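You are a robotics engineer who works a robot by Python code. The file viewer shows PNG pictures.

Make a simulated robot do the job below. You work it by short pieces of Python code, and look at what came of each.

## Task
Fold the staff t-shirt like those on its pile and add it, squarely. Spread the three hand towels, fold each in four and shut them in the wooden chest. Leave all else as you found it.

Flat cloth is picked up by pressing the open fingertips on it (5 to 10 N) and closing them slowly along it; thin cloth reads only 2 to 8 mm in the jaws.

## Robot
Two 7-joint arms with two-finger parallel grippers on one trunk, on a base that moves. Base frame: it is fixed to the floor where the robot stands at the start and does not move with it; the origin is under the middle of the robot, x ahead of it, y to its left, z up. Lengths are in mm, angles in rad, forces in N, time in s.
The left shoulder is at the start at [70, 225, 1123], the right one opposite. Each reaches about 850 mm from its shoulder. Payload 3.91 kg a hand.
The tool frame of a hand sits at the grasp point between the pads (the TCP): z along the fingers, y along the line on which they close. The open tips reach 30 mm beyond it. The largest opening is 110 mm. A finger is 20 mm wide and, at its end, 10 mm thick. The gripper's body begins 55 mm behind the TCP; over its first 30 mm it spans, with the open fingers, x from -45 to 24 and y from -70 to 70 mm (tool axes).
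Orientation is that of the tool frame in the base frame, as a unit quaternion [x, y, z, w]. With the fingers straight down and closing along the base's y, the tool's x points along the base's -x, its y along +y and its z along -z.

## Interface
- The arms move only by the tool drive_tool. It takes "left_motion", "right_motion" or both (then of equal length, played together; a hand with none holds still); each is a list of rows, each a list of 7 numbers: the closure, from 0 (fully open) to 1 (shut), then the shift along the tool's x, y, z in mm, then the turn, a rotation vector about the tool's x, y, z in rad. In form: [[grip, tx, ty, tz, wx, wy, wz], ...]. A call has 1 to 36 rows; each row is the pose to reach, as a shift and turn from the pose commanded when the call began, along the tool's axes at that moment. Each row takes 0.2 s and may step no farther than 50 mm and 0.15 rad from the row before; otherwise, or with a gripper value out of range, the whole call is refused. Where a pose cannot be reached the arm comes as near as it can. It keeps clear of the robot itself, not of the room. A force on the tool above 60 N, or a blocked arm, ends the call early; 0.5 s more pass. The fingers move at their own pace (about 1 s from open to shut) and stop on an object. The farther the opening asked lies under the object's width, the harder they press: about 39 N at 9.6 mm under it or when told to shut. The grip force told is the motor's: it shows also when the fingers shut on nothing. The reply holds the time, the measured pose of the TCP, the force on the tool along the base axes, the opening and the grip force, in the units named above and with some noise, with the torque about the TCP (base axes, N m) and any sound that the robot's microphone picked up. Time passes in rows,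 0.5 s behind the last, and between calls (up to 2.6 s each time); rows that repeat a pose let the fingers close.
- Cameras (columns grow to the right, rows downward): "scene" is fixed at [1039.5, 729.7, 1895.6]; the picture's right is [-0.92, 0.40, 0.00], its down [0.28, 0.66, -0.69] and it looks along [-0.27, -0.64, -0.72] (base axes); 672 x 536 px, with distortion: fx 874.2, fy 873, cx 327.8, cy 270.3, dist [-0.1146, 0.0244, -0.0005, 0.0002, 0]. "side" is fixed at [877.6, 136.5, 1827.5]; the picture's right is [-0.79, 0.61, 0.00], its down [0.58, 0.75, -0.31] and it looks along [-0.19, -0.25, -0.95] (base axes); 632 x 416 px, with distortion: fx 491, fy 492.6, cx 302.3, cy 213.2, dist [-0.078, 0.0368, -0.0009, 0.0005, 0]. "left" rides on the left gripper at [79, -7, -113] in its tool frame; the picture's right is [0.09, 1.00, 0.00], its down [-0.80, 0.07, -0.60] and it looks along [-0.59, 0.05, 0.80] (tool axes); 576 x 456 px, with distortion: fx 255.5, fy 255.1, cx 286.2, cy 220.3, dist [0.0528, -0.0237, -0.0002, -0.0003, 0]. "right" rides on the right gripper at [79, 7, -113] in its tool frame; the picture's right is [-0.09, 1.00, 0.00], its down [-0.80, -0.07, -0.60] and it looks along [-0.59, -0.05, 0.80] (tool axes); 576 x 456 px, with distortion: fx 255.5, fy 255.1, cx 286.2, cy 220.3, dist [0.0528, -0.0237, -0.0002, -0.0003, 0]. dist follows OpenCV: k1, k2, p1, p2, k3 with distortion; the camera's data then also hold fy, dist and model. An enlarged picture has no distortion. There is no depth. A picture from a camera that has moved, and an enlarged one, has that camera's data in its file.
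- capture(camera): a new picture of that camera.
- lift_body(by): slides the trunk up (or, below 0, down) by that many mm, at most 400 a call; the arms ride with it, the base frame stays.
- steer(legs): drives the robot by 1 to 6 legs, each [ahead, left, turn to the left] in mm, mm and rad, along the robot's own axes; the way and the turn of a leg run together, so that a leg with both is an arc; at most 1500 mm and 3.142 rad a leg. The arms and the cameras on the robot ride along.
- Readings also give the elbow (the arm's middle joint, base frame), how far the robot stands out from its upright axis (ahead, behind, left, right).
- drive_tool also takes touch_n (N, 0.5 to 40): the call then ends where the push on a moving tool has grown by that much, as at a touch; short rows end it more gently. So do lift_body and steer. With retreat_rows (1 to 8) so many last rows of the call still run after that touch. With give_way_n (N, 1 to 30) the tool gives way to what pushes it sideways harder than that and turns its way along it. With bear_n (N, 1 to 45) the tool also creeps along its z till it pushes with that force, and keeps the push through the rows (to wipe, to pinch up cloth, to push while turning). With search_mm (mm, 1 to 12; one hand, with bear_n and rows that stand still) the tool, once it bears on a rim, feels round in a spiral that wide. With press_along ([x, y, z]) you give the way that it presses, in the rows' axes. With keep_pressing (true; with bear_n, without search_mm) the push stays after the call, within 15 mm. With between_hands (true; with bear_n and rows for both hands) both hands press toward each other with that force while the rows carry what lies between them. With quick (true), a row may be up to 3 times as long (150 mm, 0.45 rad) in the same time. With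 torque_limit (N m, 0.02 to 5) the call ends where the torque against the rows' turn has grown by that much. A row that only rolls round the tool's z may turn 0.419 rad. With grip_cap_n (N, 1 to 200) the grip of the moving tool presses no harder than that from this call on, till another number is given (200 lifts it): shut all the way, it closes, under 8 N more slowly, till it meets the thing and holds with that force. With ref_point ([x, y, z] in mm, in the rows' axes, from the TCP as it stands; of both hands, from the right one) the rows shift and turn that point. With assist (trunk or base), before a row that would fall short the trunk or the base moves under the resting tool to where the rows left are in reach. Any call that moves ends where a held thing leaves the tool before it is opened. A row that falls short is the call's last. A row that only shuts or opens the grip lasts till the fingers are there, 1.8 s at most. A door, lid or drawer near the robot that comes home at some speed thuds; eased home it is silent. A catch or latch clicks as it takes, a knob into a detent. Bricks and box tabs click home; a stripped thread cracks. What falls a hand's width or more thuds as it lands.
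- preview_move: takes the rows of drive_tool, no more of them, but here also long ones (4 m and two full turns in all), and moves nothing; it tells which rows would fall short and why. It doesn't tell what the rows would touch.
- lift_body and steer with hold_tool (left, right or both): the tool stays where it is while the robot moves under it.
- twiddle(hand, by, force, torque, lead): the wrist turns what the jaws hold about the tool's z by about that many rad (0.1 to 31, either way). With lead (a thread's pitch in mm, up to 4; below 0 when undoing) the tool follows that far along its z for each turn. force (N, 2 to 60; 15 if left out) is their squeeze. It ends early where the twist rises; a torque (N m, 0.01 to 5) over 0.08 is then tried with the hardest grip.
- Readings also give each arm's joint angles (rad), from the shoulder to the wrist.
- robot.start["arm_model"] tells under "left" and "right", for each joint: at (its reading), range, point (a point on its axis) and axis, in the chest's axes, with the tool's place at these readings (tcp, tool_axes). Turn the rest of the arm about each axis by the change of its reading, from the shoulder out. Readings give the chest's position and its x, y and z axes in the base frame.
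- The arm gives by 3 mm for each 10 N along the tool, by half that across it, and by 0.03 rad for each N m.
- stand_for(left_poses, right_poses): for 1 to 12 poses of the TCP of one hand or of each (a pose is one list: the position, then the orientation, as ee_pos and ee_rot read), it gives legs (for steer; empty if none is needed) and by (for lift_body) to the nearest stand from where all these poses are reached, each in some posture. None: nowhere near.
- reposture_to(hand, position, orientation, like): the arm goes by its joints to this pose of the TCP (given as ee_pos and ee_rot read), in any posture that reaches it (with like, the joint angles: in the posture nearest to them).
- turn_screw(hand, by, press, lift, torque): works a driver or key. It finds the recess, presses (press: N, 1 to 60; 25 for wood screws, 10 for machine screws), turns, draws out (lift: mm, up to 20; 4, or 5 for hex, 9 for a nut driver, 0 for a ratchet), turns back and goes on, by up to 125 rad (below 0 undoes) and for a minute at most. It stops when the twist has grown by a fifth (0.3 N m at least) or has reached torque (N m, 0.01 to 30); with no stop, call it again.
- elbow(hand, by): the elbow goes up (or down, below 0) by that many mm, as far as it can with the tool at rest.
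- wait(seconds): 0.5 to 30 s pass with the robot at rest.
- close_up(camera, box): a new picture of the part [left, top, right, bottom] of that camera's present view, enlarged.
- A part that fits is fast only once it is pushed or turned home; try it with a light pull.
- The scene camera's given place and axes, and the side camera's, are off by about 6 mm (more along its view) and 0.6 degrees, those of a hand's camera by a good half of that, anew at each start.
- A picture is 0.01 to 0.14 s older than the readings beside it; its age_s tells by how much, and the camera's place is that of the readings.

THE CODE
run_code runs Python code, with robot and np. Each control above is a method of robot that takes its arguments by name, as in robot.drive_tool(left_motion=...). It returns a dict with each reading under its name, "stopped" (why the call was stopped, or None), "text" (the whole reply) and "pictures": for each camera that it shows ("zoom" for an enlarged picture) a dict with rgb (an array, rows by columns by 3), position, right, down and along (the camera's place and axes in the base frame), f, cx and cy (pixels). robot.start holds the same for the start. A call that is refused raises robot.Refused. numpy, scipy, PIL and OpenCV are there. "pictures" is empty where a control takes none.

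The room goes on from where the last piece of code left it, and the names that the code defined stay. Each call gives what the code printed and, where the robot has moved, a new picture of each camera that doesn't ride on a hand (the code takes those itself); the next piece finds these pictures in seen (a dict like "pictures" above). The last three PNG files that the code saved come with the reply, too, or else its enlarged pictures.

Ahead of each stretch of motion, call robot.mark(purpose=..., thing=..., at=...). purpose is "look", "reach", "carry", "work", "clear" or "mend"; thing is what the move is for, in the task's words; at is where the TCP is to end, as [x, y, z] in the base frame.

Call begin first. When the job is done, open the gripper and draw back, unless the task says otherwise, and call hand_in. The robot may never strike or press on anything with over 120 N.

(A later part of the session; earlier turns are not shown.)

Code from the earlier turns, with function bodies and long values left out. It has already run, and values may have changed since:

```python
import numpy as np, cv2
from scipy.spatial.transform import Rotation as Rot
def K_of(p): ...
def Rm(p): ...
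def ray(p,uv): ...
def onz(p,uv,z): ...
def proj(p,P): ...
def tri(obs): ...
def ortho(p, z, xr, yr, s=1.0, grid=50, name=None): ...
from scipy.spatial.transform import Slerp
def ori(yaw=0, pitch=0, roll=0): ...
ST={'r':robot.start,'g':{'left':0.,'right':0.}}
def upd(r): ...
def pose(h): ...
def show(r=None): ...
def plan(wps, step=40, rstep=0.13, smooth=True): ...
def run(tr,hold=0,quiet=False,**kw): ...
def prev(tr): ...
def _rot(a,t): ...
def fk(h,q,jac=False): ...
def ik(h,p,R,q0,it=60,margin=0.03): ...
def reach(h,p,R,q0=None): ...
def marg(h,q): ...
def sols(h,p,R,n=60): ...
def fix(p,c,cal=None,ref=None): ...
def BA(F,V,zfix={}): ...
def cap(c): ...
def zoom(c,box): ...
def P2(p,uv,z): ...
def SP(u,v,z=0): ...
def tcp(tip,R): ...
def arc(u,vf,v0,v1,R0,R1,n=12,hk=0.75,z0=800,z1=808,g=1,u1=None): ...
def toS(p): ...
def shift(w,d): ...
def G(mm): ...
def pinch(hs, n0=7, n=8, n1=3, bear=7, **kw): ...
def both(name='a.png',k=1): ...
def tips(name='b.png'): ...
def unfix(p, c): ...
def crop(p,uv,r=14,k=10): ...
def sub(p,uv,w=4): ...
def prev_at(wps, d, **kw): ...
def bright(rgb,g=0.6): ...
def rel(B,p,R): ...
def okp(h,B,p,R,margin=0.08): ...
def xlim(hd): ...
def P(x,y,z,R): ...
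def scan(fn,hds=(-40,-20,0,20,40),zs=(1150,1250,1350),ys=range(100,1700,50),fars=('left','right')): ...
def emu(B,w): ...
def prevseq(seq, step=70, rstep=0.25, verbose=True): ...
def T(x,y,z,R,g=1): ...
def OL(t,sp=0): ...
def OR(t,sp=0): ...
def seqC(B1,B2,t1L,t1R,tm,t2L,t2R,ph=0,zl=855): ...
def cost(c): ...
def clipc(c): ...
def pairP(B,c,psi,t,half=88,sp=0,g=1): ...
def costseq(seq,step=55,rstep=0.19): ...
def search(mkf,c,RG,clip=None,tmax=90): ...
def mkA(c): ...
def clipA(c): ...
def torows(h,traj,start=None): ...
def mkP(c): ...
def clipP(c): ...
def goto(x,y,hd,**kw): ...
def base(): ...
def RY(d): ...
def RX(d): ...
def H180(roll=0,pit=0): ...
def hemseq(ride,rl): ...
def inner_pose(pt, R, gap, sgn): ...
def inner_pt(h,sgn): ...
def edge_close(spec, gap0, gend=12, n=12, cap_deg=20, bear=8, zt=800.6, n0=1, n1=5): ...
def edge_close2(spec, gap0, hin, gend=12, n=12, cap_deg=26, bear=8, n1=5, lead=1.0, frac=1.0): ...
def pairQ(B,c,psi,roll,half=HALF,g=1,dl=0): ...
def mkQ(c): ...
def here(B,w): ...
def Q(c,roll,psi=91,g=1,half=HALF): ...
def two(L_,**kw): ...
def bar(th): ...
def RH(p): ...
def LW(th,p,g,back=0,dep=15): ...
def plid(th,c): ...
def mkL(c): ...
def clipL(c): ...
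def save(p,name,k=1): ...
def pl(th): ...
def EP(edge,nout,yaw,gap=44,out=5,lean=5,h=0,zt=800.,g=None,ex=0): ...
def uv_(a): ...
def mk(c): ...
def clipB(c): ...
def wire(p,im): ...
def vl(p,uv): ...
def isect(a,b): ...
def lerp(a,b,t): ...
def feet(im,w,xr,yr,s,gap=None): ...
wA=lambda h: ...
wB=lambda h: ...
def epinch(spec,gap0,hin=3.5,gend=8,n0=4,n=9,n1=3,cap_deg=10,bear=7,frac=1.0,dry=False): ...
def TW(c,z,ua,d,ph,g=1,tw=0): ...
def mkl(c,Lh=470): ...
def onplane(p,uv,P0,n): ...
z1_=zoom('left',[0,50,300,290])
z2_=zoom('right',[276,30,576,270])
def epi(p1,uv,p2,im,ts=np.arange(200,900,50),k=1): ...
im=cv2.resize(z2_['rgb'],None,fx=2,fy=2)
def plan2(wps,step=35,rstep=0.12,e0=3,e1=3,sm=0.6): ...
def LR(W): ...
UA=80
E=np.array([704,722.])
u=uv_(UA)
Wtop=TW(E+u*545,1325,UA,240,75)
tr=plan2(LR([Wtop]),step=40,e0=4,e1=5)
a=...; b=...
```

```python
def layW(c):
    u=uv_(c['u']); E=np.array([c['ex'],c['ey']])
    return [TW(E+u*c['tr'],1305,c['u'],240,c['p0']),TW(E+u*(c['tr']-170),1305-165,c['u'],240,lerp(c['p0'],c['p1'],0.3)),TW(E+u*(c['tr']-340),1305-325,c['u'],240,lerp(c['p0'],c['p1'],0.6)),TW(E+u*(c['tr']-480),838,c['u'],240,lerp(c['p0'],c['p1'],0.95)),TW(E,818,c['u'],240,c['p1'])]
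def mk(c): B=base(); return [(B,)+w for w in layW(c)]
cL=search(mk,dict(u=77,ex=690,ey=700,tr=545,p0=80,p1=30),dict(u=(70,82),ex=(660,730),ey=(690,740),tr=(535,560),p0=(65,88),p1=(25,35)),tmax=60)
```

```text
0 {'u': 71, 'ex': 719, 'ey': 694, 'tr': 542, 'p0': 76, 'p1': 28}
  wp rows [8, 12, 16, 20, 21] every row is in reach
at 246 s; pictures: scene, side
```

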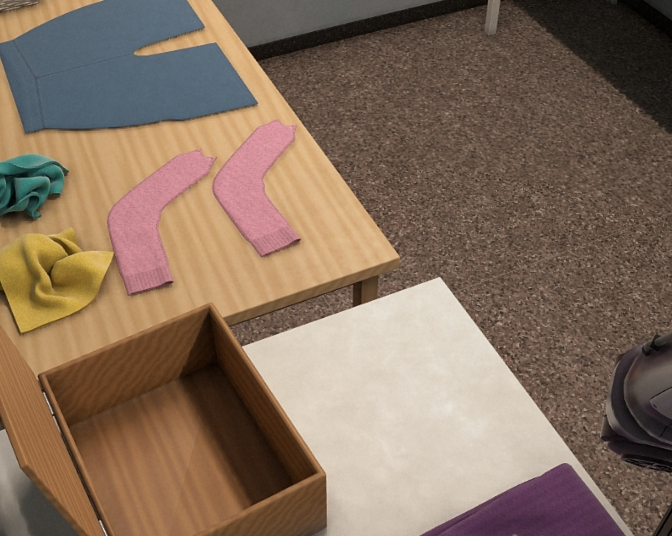

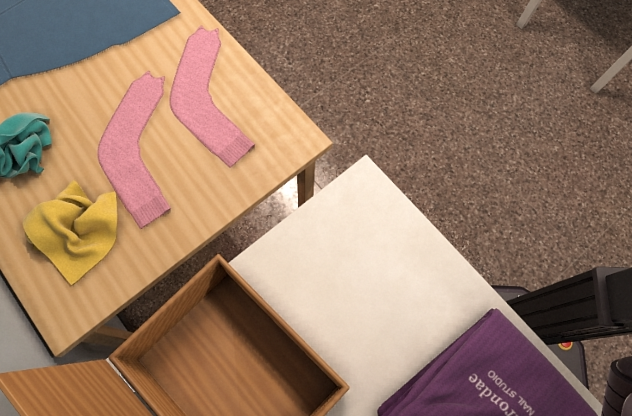

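```python
cL=search(mk,dict(u=71,ex=690,ey=715,tr=538,p0=78,p1=22),dict(u=(66,78),ex=(660,705),ey=(712,740),tr=(530,560),p0=(65,88),p1=(18,25)),tmax=60)
W=layW(cL)
tr=plan2(LR(W[:1]),step=40,e0=4,e1=5)
if 'every row' in prev(tr)['text'] and costseq(mk(cL))==0:
    r=run(tr); a,b=both('a.png',1.3)
```

```text
0 {'u': 71, 'ex': 690, 'ey': 715, 'tr': 538, 'p0': 78, 'p1': 22}
  wp rows [7, 11, 15, 19, 20] every row is in reach
15 rows: every row is in reach
t 249.7 stopped None base [360.6, 507.0, 0.862] chestz 1229.3
  left [744.2, 1234.6, 1311.3] z [ 0.32  0.92 -0.21] y [0.07 0.2  0.98] F [0.2, -1.8, -0.3] open 4.1 gf 39.4 q [ 2.16  0.19 -2.12  1.   -0.93 -0.53  1.08] el [367.0, 929.0, 1386.0]
  right [971.4, 1159.9, 1312.3] z [ 0.32  0.92 -0.21] y [-0.07 -0.2  -0.98] F [3.5, 0.0, -3.1] open 4.4 gf 39.0 q [ 1.82 -0.14 -2.53  0.11 -0.05  0.39  1.  ] el [724.0, 674.0, 1286.0]
  > left joints allow a turn about the tool's z of: [4.363, -5.061]
  > right joints allow a turn about the tool's z of: [2.094, -4.014]
at 250 s; pictures: scene, side, a.png
```

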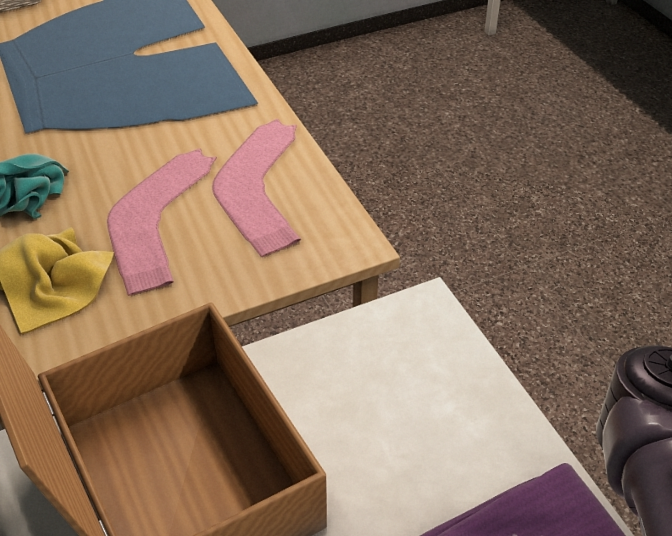

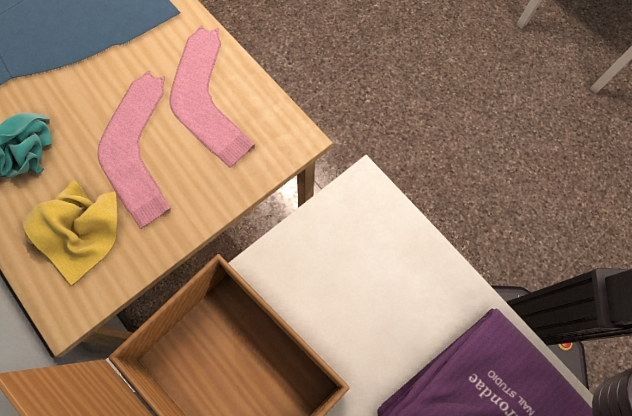

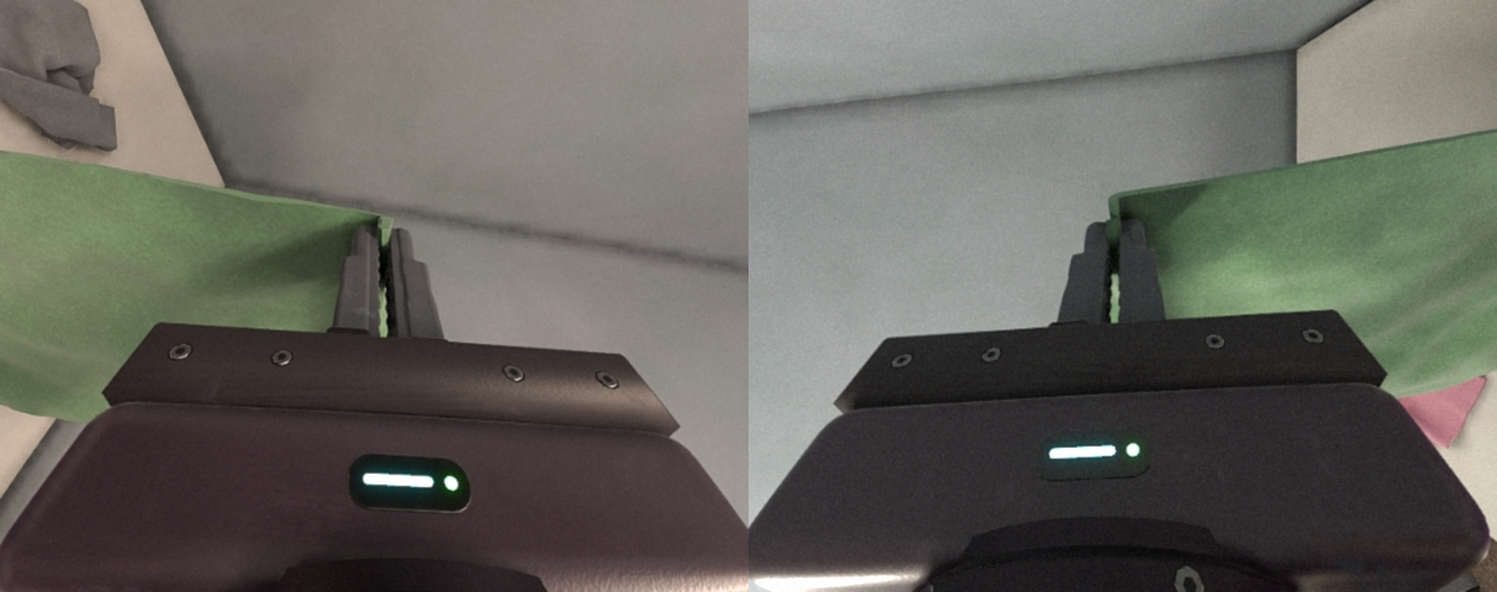

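```python
gz_grey=zoom('left',[0,0,130,130])
robot.mark(purpose='work',thing='green hand towel',at=[690,715,845])
tr=plan2(LR(W[1:]),step=[36,36,32,18],e0=2,e1=2)
if 'every row' in prev(tr)['text']:
    r=run(tr); a,b=both('a.png',1.3); save(bright(gz_grey['rgb'],0.7),'b.png',1.5)
```

```text
24 rows: every row is in reach
t 256.9 stopped None base [360.6, 507.0, 0.862] chestz 1230.4
  left [572.4, 745.4, 845.2] z [ 0.12  0.36 -0.93] y [0.3  0.88 0.38] F [-0.4, -2.0, 0.4] open 3.7 gf 38.3 q [ 1.74 -0.24 -2.17  1.97 -1.24 -0.3   2.57] el [486.0, 870.0, 1267.0]
  right [800.0, 663.6, 844.6] z [ 0.12  0.35 -0.93] y [-0.3  -0.88 -0.37] F [2.9, -0.5, -0.2] open 4.4 gf 38.2 q [ 1.54  1.24 -2.11  2.18 -0.72 -0.48  0.34] el [862.0, 323.0, 1217.0]
  > left joints allow a turn about the tool's z of: [1.047, -0.524]
  > right joints allow a turn about the tool's z of: [2.618, -3.316]
at 257 s; pictures: scene, side, a.png, b.png
```

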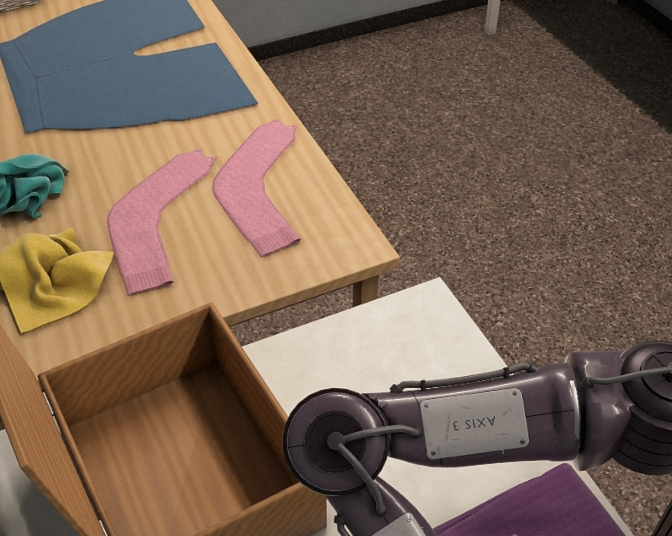

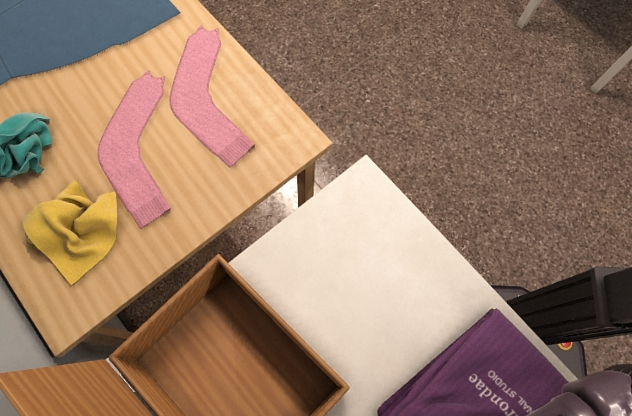

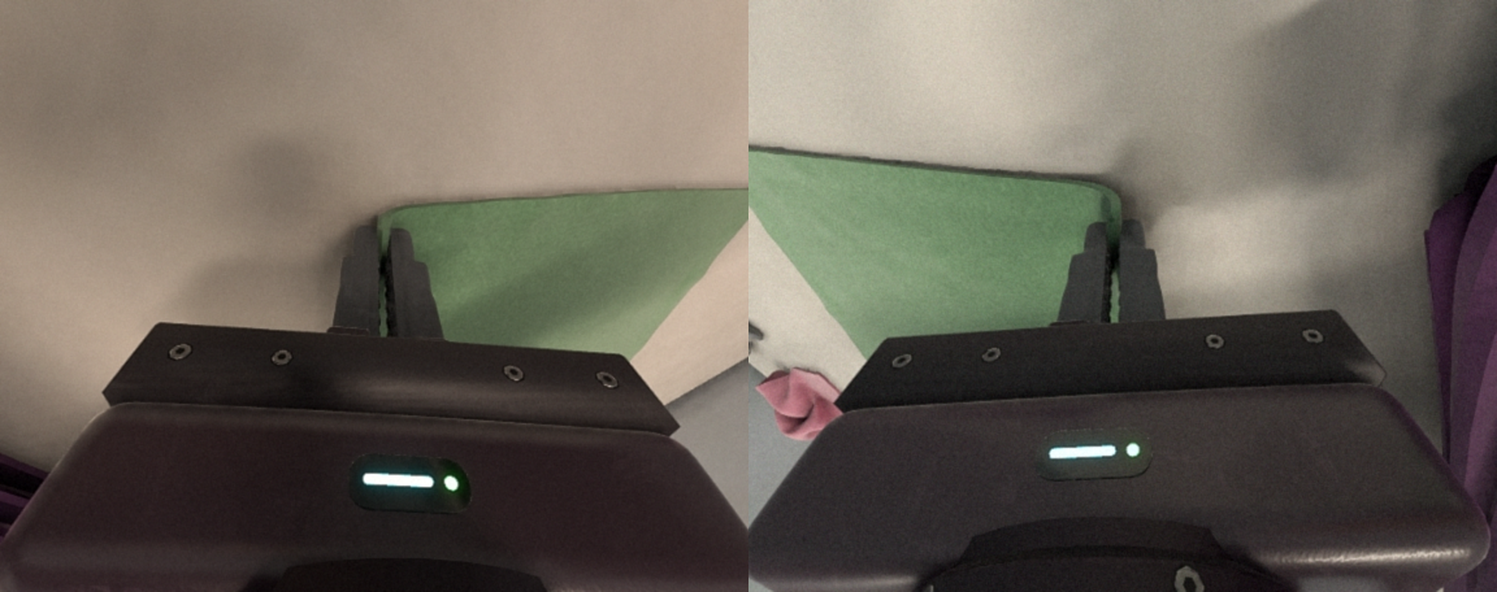

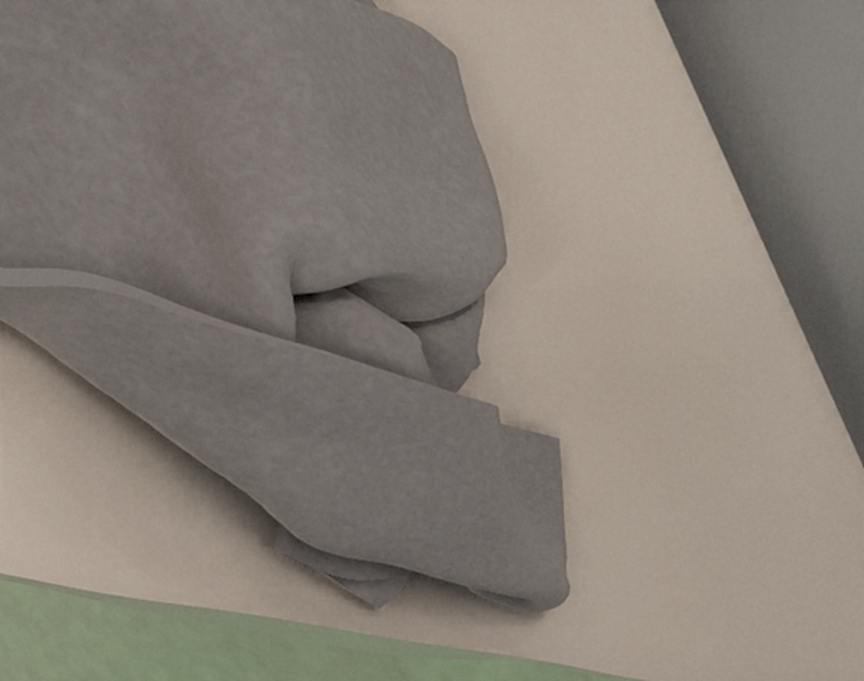

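```python
robot.mark(purpose='clear',thing='green hand towel',at=[680,690,960])
UA=71; u=uv_(UA); E=np.array([690,715.])
rel_=[TW(E,814,UA,240,22,G(8)),TW(E-u*3,812,UA,240,22,G(20)),TW(E-u*12,818,UA,240,21,G(30)),TW(E-u*22,840,UA,240,18,G(36)),TW(E-u*22,880,UA,240,12,G(40)),TW(E-u*10,925,UA,240,6,G(44)),TW(E+u*10,965,UA,240,0,G(44))]
tr=LR(rel_)
if 'every row' in prev(tr)['text']:
    r=run(tr); a,b=both('a.png',1.3)
```

```text
7 rows: every row is in reach
t 258.8 stopped None base [360.5, 507.1, 0.862] chestz 1229.8
  left [578.0, 764.2, 995.0] z [ 0.   -0.01 -1.  ] y [ 0.32  0.95 -0.01] F [-0.4, 0.9, -0.7] open 43.5 gf 0.1 q [ 2.03  0.22 -1.87  2.1  -1.18  0.29  2.24] el [372.0, 945.0, 1357.0]
  right [805.7, 686.0, 995.9] z [ 0.  0. -1.] y [-0.32 -0.95 -0.  ] F [3.1, -0.2, -1.3] open 44.5 gf 0.1 q [ 2.05  0.92 -2.03  2.06 -1.37  0.21  0.72] el [866.0, 405.0, 1312.0]
  > left joints allow a turn about the tool's z of: [5.585, -0.698]
  > right joints allow a turn about the tool's z of: [2.269, -3.84]
at 259 s; pictures: scene, side, a.png
```

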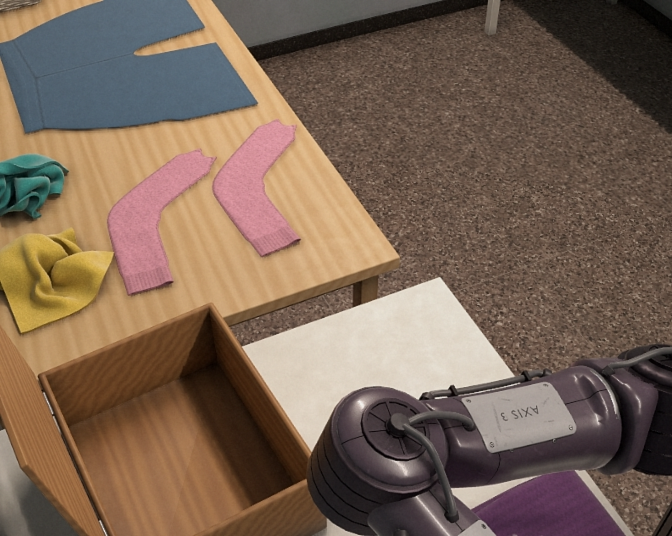

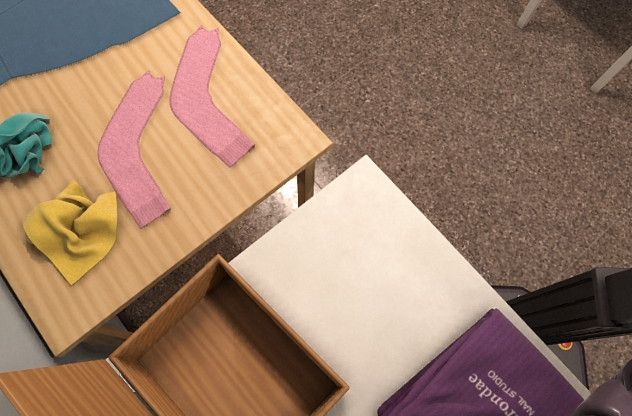

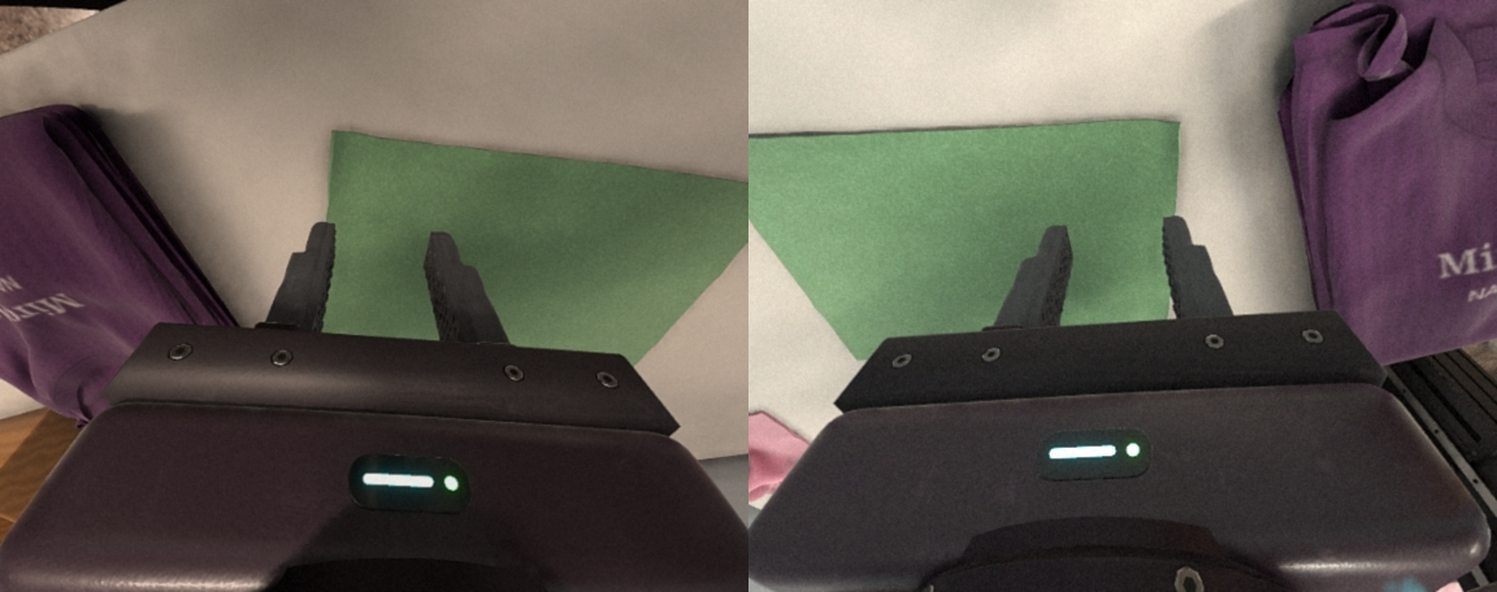

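```python
xr=(450,1100); yr=(600,1300)
o1=ortho(a,804,xr,yr,1.1,50); o2=ortho(b,804,xr,yr,1.1,50); save(np.hstack([o1,o2]),'a.png')
print(onz(a,np.array([[332,130],[748,182],[748,243],[640,362]])/1.3,804).round())
print(onz(b,np.array([[1180-749,122],[0,137],[0,220],[857-749,360]])/1.3,804).round())
```

```text
[[ 551.  731.  804.]
 [ 681. 1079.  804.]
 [ 750. 1102.  804.]
 [ 915. 1036.  804.]]
[[ 808.  630.  804.]
 [ 942.  969.  804.]
 [ 892. 1046.  804.]
 [ 701. 1120.  804.]]
at 259 s; pictures: a.png
```

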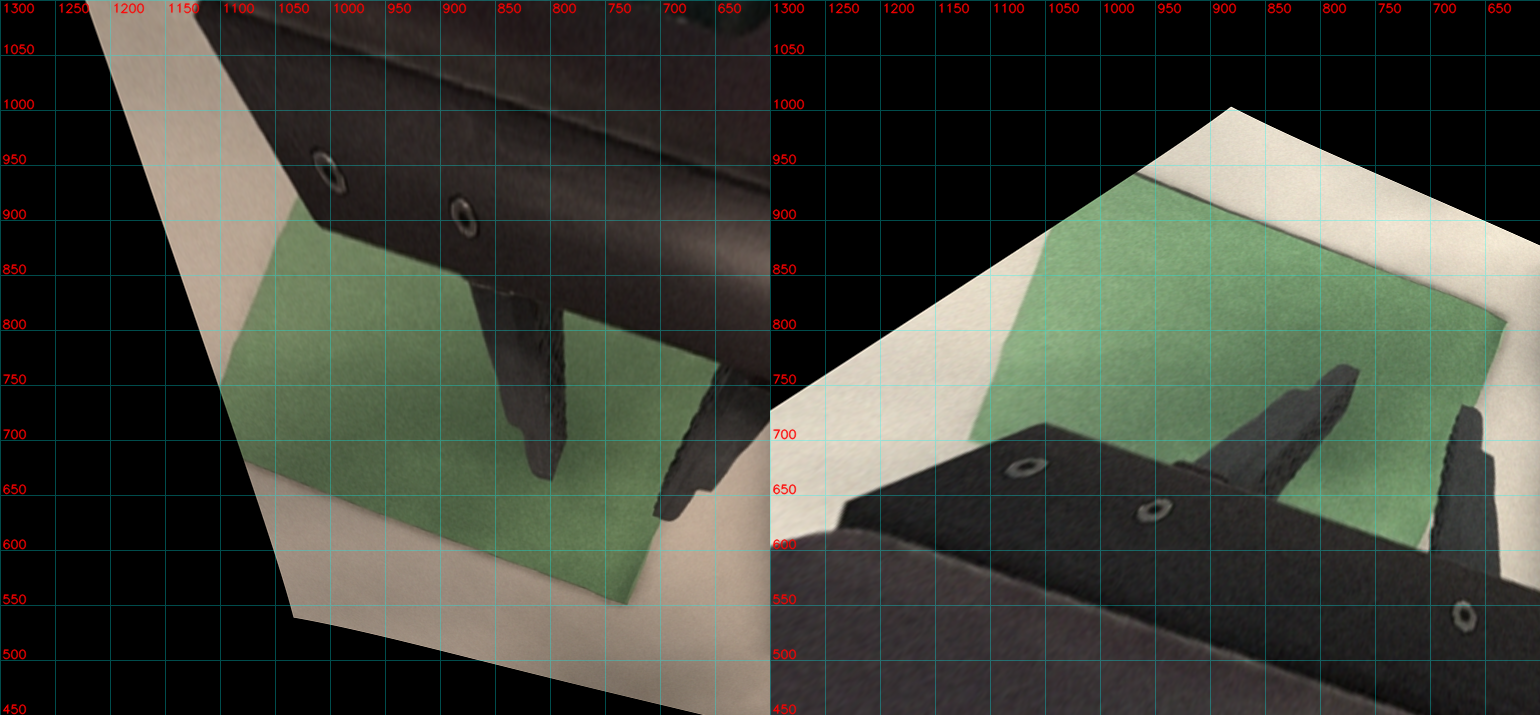

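```python
class Tw:
    def __init__(s,c,ua,L,W): s.c=np.array(c,float); s.ua=ua; s.L=L; s.W=W; s.u=uv_(ua); s.f=uv_(ua-90); s.fa=ua-90
    def pt(s,a,b): return s.c+s.f*a+s.u*b      # a: across (+ = far), b: along (+ = left)
def fold1_grip(t,h,gap=46,ins=20):
    return (EP(t.pt(t.W/2,t.L/2-ins),t.f,t.fa-90,gap=gap,h=h),EP(t.pt(t.W/2,-t.L/2+ins),t.f,t.fa+90,gap=gap,h=h))
def fold1_path(t,d=None,land=38,ins=20):
    d=d or t.L-2*ins; w=t.W/2
    return [TW(t.pt(a,0),800+z,t.fa,d+e,ph) for a,z,ph,e in((w-48,22,-8,1),(w*0.42,78,0,4),(0,104,12,4),(-w*0.42,76,22,4),(-w+land+10,36,26,3),(-w+land,21,26,1))]
def ONE(c,z,ua,yaw,ph,g=1):
    v=np.r_[uv_(ua+90),0]; R=Rot.from_rotvec(-v*np.radians(ph))*ori(yaw,0); return (tcp(np.r_[c[:2],z],R),R,g)
def fold2_path(t,yo,a0,land=32):
    l=t.L/2
    return [ONE(t.pt(a0,b),800+z,t.ua,t.fa+yo,ph) for b,z,ph in((l-50,25,-10),(l*0.5,110,-2),(0,160,10),(-l*0.5,115,22),(-l+land+12,48,26),(-l+land,32,26))]
tg=Tw([754,875],69,417,276)
def mk1(c,t=tg):
    B=(c['x'],c['y'],c['hd'],1230)
    return [(B,)+fold1_grip(t,120),(B,)+fold1_grip(t,-5)]+[(B,)+w for w in fold1_path(t)]+[(B,)+TW(t.pt(-t.W/2+14,0),840,t.fa,t.L-40,20)]
def mk2(c,t=tg,yo=180):
    B=(c['x'],c['y'],c['hd'],1230); a0=-t.W/4
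    g=lambda h:EP(t.pt(a0,t.L/2),t.u,t.fa+yo,gap=50,lean=9,h=h)
    return [(B,None,g(120)),(B,None,g(-5)),(B,None,ONE(t.pt(a0,t.L/2-35),800,t.ua,t.fa+yo,-16))]+[(B,None,w) for w in fold2_path(t,yo,a0)]
for x,y,hd in[(315,1107,-21),(335,1150,-21),(300,1160,-21),(290,1050,-10),(300,1200,-30),(360,1200,-21)]:
    c=dict(x=x,y=y,hd=hd); print(c,costseq(mk1(c)),costseq(mk2(c,yo=180)),costseq(mk2(c,yo=0)))
```

```text
{'x': 315, 'y': 1107, 'hd': -21} 0 106.5 92.4
{'x': 335, 'y': 1150, 'hd': -21} 0 71.52000000000001 91.2
{'x': 300, 'y': 1160, 'hd': -21} 40.92 38.22 44.82
{'x': 290, 'y': 1050, 'hd': -10} 25.2 43.32 79.32
{'x': 300, 'y': 1200, 'hd': -30} 40.32 54.6 55.02
{'x': 360, 'y': 1200, 'hd': -21} 0 58.92 77.7
at 259 s; pictures: scene, side
```

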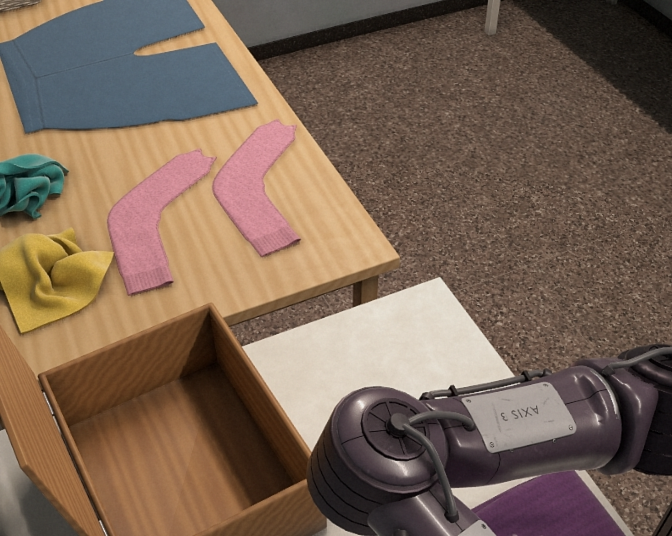

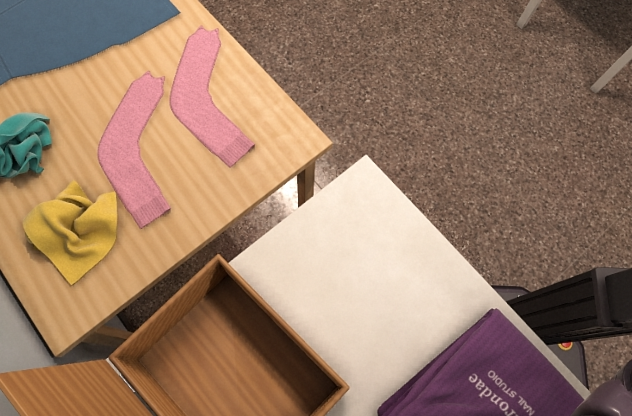

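```python
for x,y,hd in[(335,1150,-21),(300,1160,-21),(360,1200,-21),(300,1200,-30),(330,1230,-21)]:
    c=dict(x=x,y=y,hd=hd); print(c); prevseq(mk2(c,yo=180),step=55,rstep=0.19)
```

```text
{'x': 335, 'y': 1150, 'hd': -21}
  wp rows [7, 9, 10, 10, 12, 15, 17, 19, 19] right hand would fall short: row 5..13 (row 5: the arm would meet the other arm; short by 34.0 mm and 0.122 rad; another posture of the arm reaches the last pose)
{'x': 300, 'y': 1160, 'hd': -21}
  wp rows [7, 9, 10, 10, 12, 15, 17, 19, 19] right hand would fall short: row 7..11 (row 7: the arm would meet the other arm; short by 17.0 mm and 0.052 rad; another posture of the arm reaches the last pose)
{'x': 360, 'y': 1200, 'hd': -21}
  wp rows [7, 9, 10, 10, 12, 15, 17, 19, 19] right hand would fall short: row 5..12 (row 5: the arm would meet the other arm; short by 19.0 mm and 0.087 rad; another posture of the arm reaches the last pose)
{'x': 300, 'y': 1200, 'hd': -30}
  wp rows [7, 9, 10, 11, 13, 15, 17, 19, 19] right hand would fall short: row 7..11 (row 7: the arm would meet the other arm; short by 47.0 mm and 0.175 rad; another posture of the arm reaches the last pose)
{'x': 330, 'y': 1230, 'hd': -21}
  wp rows [7, 9, 10, 10, 12, 15, 17, 19, 19] every row is in reach
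at 259 s; pictures: scene, side
```

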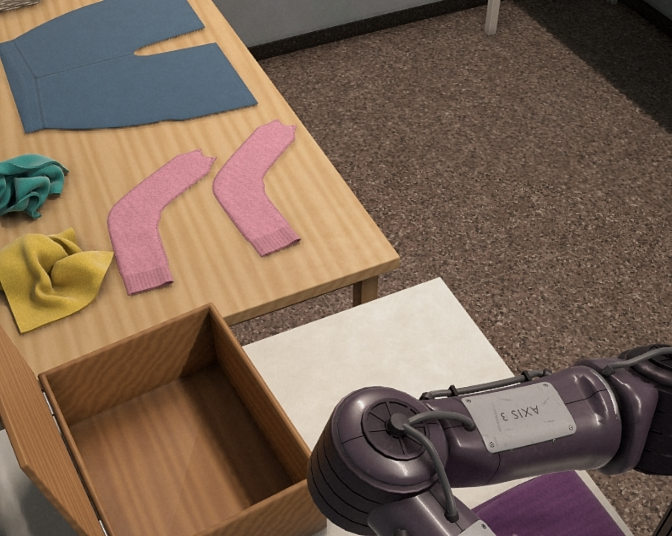

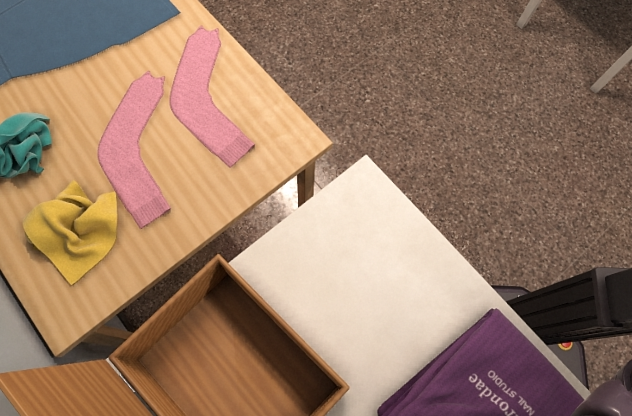

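```python
def RELP(B,x,y,z,yaw,ph=0,g=None):
    P=np.array(B[:2])+Rot.from_euler('z',B[2],degrees=True).apply([x,y,0])[:2]
    R=Rot.from_euler('z',B[2],degrees=True)*RY(-ph)*ori(yaw,0)
    return (tcp(np.r_[P,z],R),R,g)
def mk2(c,t=tg,yo=180):
    B=(c['x'],c['y'],c['hd'],1230); a0=-t.W/4; PL=RELP(B,450,400,1000,-90)
    g=lambda h:EP(t.pt(a0,t.L/2),t.u,t.fa+yo,gap=50,lean=9,h=h)
    return [(B,PL,g(120)),(B,PL,g(-5)),(B,PL,ONE(t.pt(a0,t.L/2-35),800,t.ua,t.fa+yo,-16))]+[(B,PL,w) for w in fold2_path(t,yo,a0)]
for x,y,hd in[(315,1107,-21),(335,1150,-21),(330,1080,-21),(340,1060,-10),(360,1200,-21),(350,1120,-15)]:
    c=dict(x=x,y=y,hd=hd); print(c,costseq(mk1(c)),costseq(mk2(c,yo=180)),costseq(mk2(c,yo=0)))
```

```text
{'x': 315, 'y': 1107, 'hd': -21} 0 32.82 38.52
{'x': 335, 'y': 1150, 'hd': -21} 0 0 26.099999999999998
{'x': 330, 'y': 1080, 'hd': -21} 0 38.82 65.82000000000001
{'x': 340, 'y': 1060, 'hd': -10} 17.4 0 88.92
{'x': 360, 'y': 1200, 'hd': -21} 0 0 24.0
{'x': 350, 'y': 1120, 'hd': -15} 0 0 64.92
at 259 s; pictures: scene, side
```

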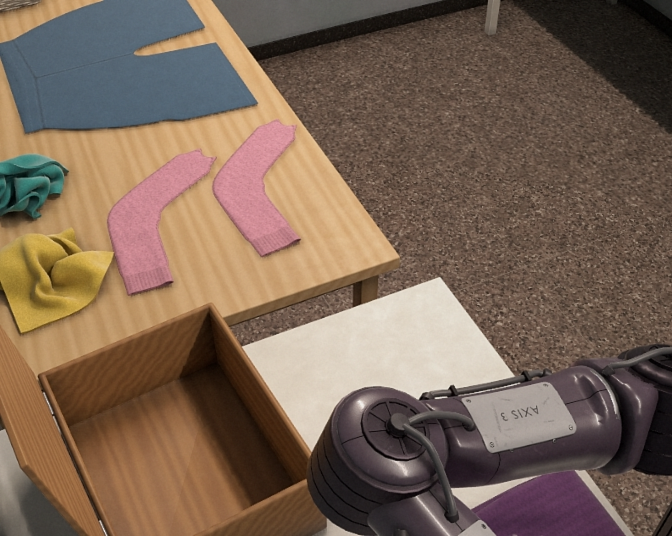

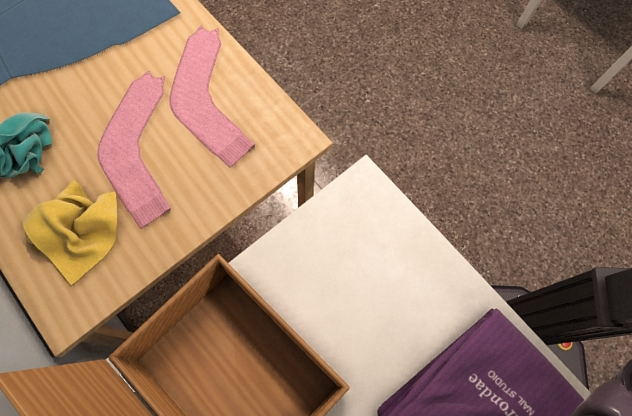

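```python
robot.mark(purpose='reach',thing='green hand towel',at=[815,649,830])
goto(350,1160,-18)
tr=plan2(LR([fold1_grip(tg,120)]),step=45,e0=2,e1=2)
if 'every row' in prev(tr)['text']:
    r=run(tr); a,b=both('a.png',1.3)
    xr=(500,1050); yr=(560,1200)
    save(np.hstack([ortho(a,804,xr,yr,1.2,50),ortho(b,804,xr,yr,1.2,50)]),'b.png')
```

```text
t 262.8 stopped None base [348.6, 1162.1, -0.313] chestz 1229.9
  left [664.9, 1054.3, 995.3] z [ 0.  0. -1.] y [1.   0.07 0.  ] F [0.1, -2.6, 0.6] open 43.5 gf 0.1 q [ 2.03  0.22 -1.87  2.1  -1.18  0.29  2.25] el [754.0, 1315.0, 1357.0]
  right [680.6, 814.4, 995.4] z [ 0.  0. -1.] y [-1.   -0.06 -0.  ] F [0.1, -1.9, -2.2] open 44.5 gf 0.0 q [ 2.05  0.92 -2.03  2.06 -1.37  0.21  0.72] el [445.0, 653.0, 1311.0]
  > cut short: leg 1
9 rows: every row is in reach
t 265.6 stopped None base [348.7, 1162.3, -0.313] chestz 1230.0
  left [937.1, 1008.1, 951.6] z [-0.08  0.03 -1.  ] y [ 0.93 -0.36 -0.09] F [-1.0, -0.8, 0.8] open 46.6 gf 0.0 q [ 1.81 -0.13 -2.35  0.81 -1.15  0.78  0.93] el [744.0, 1213.0, 1287.0]
  right [802.3, 655.8, 952.9] z [-0.08  0.03 -1.  ] y [-0.93  0.35  0.09] F [0.5, -2.5, -2.9] open 44.5 gf 0.0 q [ 1.85  0.59 -2.24  1.06 -1.31  0.49  0.49] el [539.1, 702.0, 1290.0]
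  > left joints allow a turn about the tool's z of: [4.189, -2.269]
  > right joints allow a turn about the tool's z of: [2.618, -3.665]
at 266 s; pictures: scene, side, a.png, b.png
```

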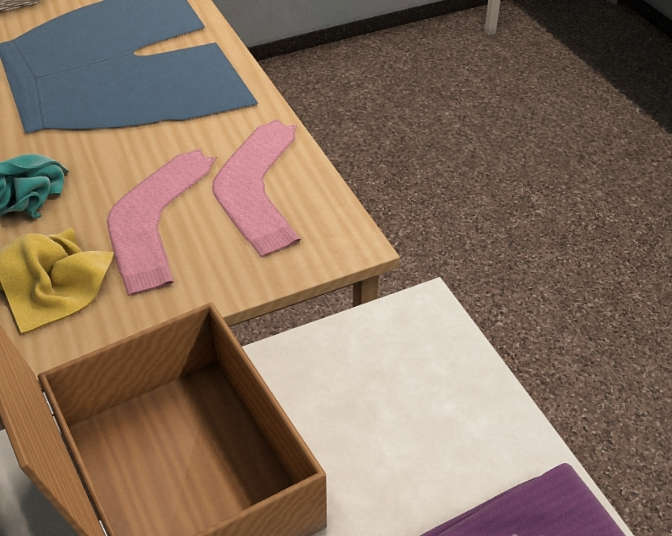

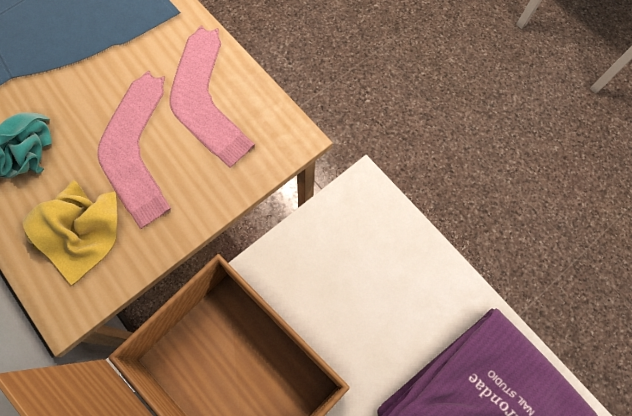

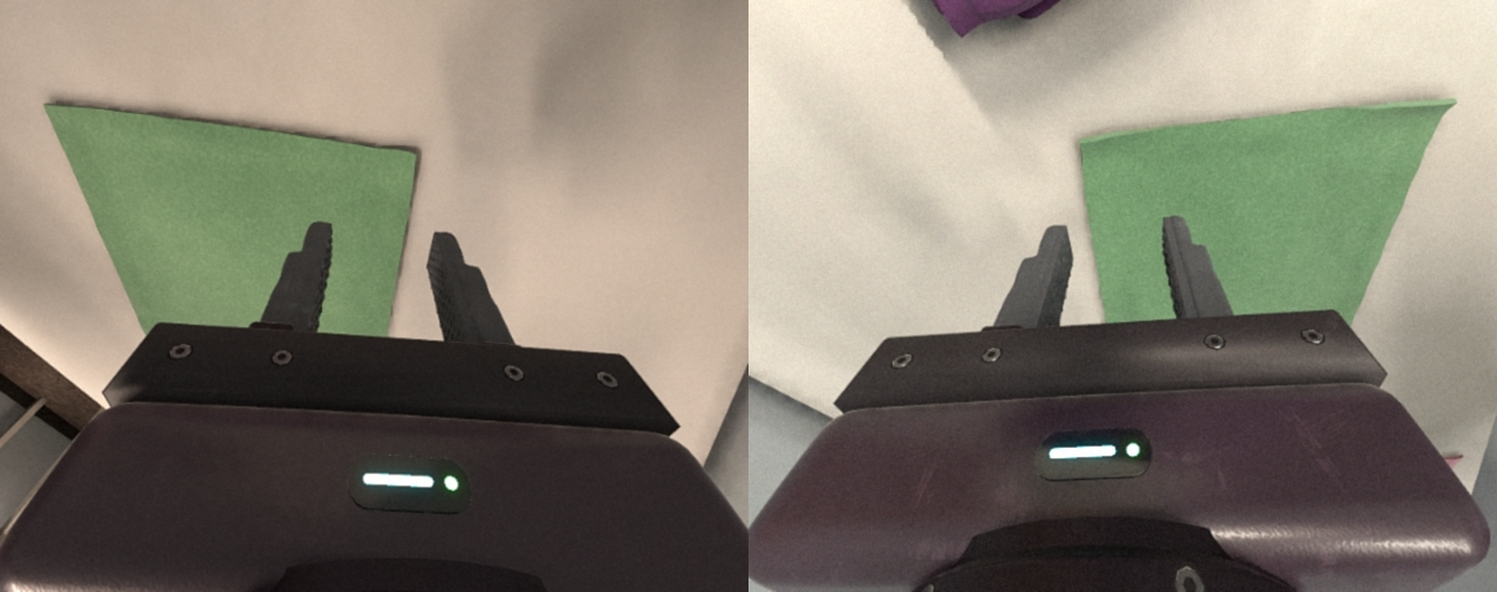

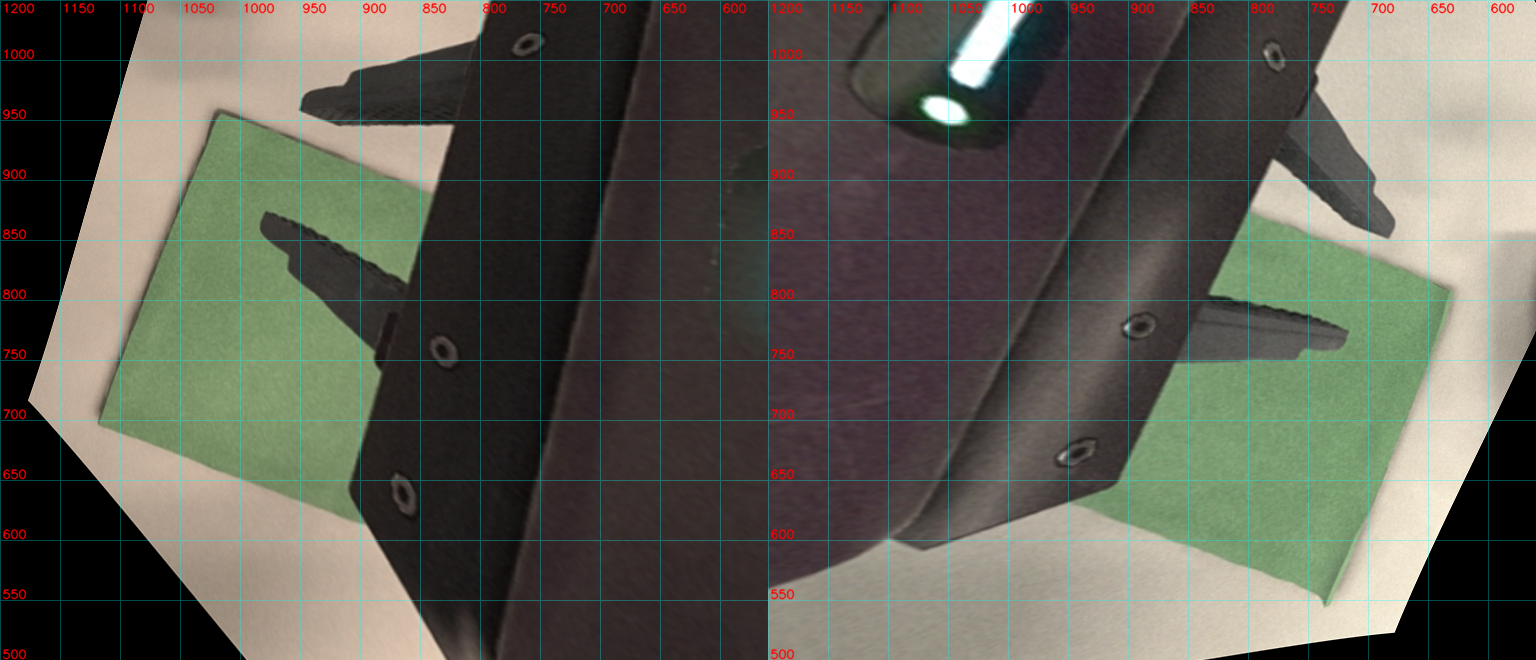

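```python
tg=Tw([753,875],69,415,278)
print(tg.pt(139,207.5),tg.pt(139,-207.5),tg.pt(-139,207.5),tg.pt(-139,-207.5))
tr=plan2(LR([fold1_grip(tg,2,gap=44)]),step=35,e0=1,e1=3)
if 'every row' in prev(tr)['text']:
    r=run(tr,quiet=True); tips('b.png')
    epinch({'left':-1,'right':1},44,dry=True)
```

```text
[ 957.12902881 1018.90479351] [808.40632975 631.46891652] [ 697.59367025 1118.53108348] [548.87097119 731.09520649]
6 rows: every row is in reach
every row is in reach
at 268 s; pictures: scene, side, b.png
```

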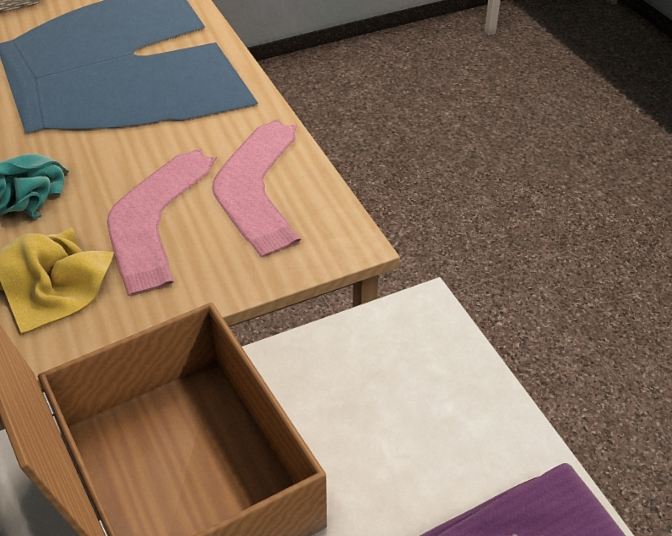

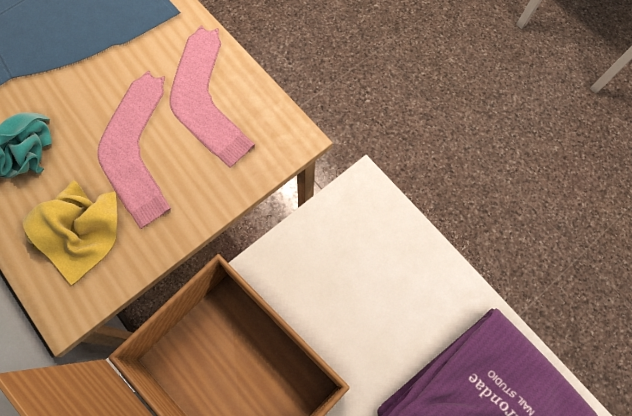

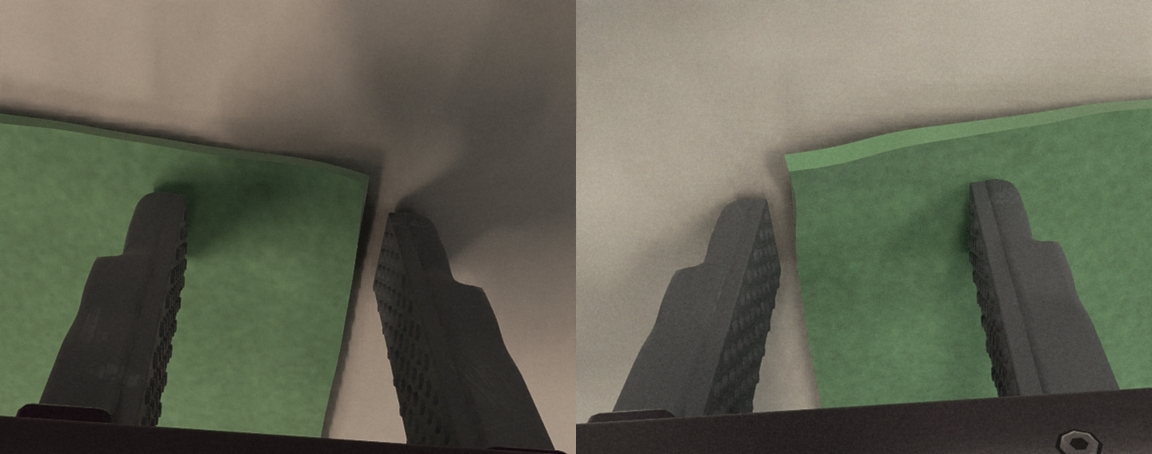

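```python
robot.mark(purpose='work',thing='green hand towel',at=[float(v) for v in fold1_path(tg)[-1][1][0]])
r=epinch({'left':-1,'right':1},44,n0=3,n=8,n1=4); tips('a.png')
```

```text
t 271.2 stopped None base [348.7, 1162.3, -0.313] chestz 1230.6
  left [923.3, 1010.0, 831.4] z [-0.15  0.05 -0.99] y [ 0.92 -0.35 -0.16] F [1.0, -2.0, 3.9] open 6.8 gf 4.4 q [ 1.48 -0.28 -2.53  0.46 -1.06  0.87  0.9 ] el [724.0, 1178.0, 1188.0]
  right [791.9, 659.5, 832.0] z [-0.15  0.05 -0.99] y [-0.92  0.36  0.16] F [7.6, -3.7, 8.1] open 8.2 gf 11.4 q [ 1.56  0.48 -2.25  0.83 -1.18  0.5   0.47] el [568.0, 723.0, 1216.0]
  > left hand out of reach, approached as far as the arm can: row 10 (row 10: joint 3 at its end (1 is at the shoulder); short by 2.0 mm and 0.017 rad)
  > left joints allow a turn about the tool's z of: [0.0, 0.0]
  > right joints allow a turn about the tool's z of: [2.793, -3.665]
at 271 s; pictures: scene, side, a.png
```

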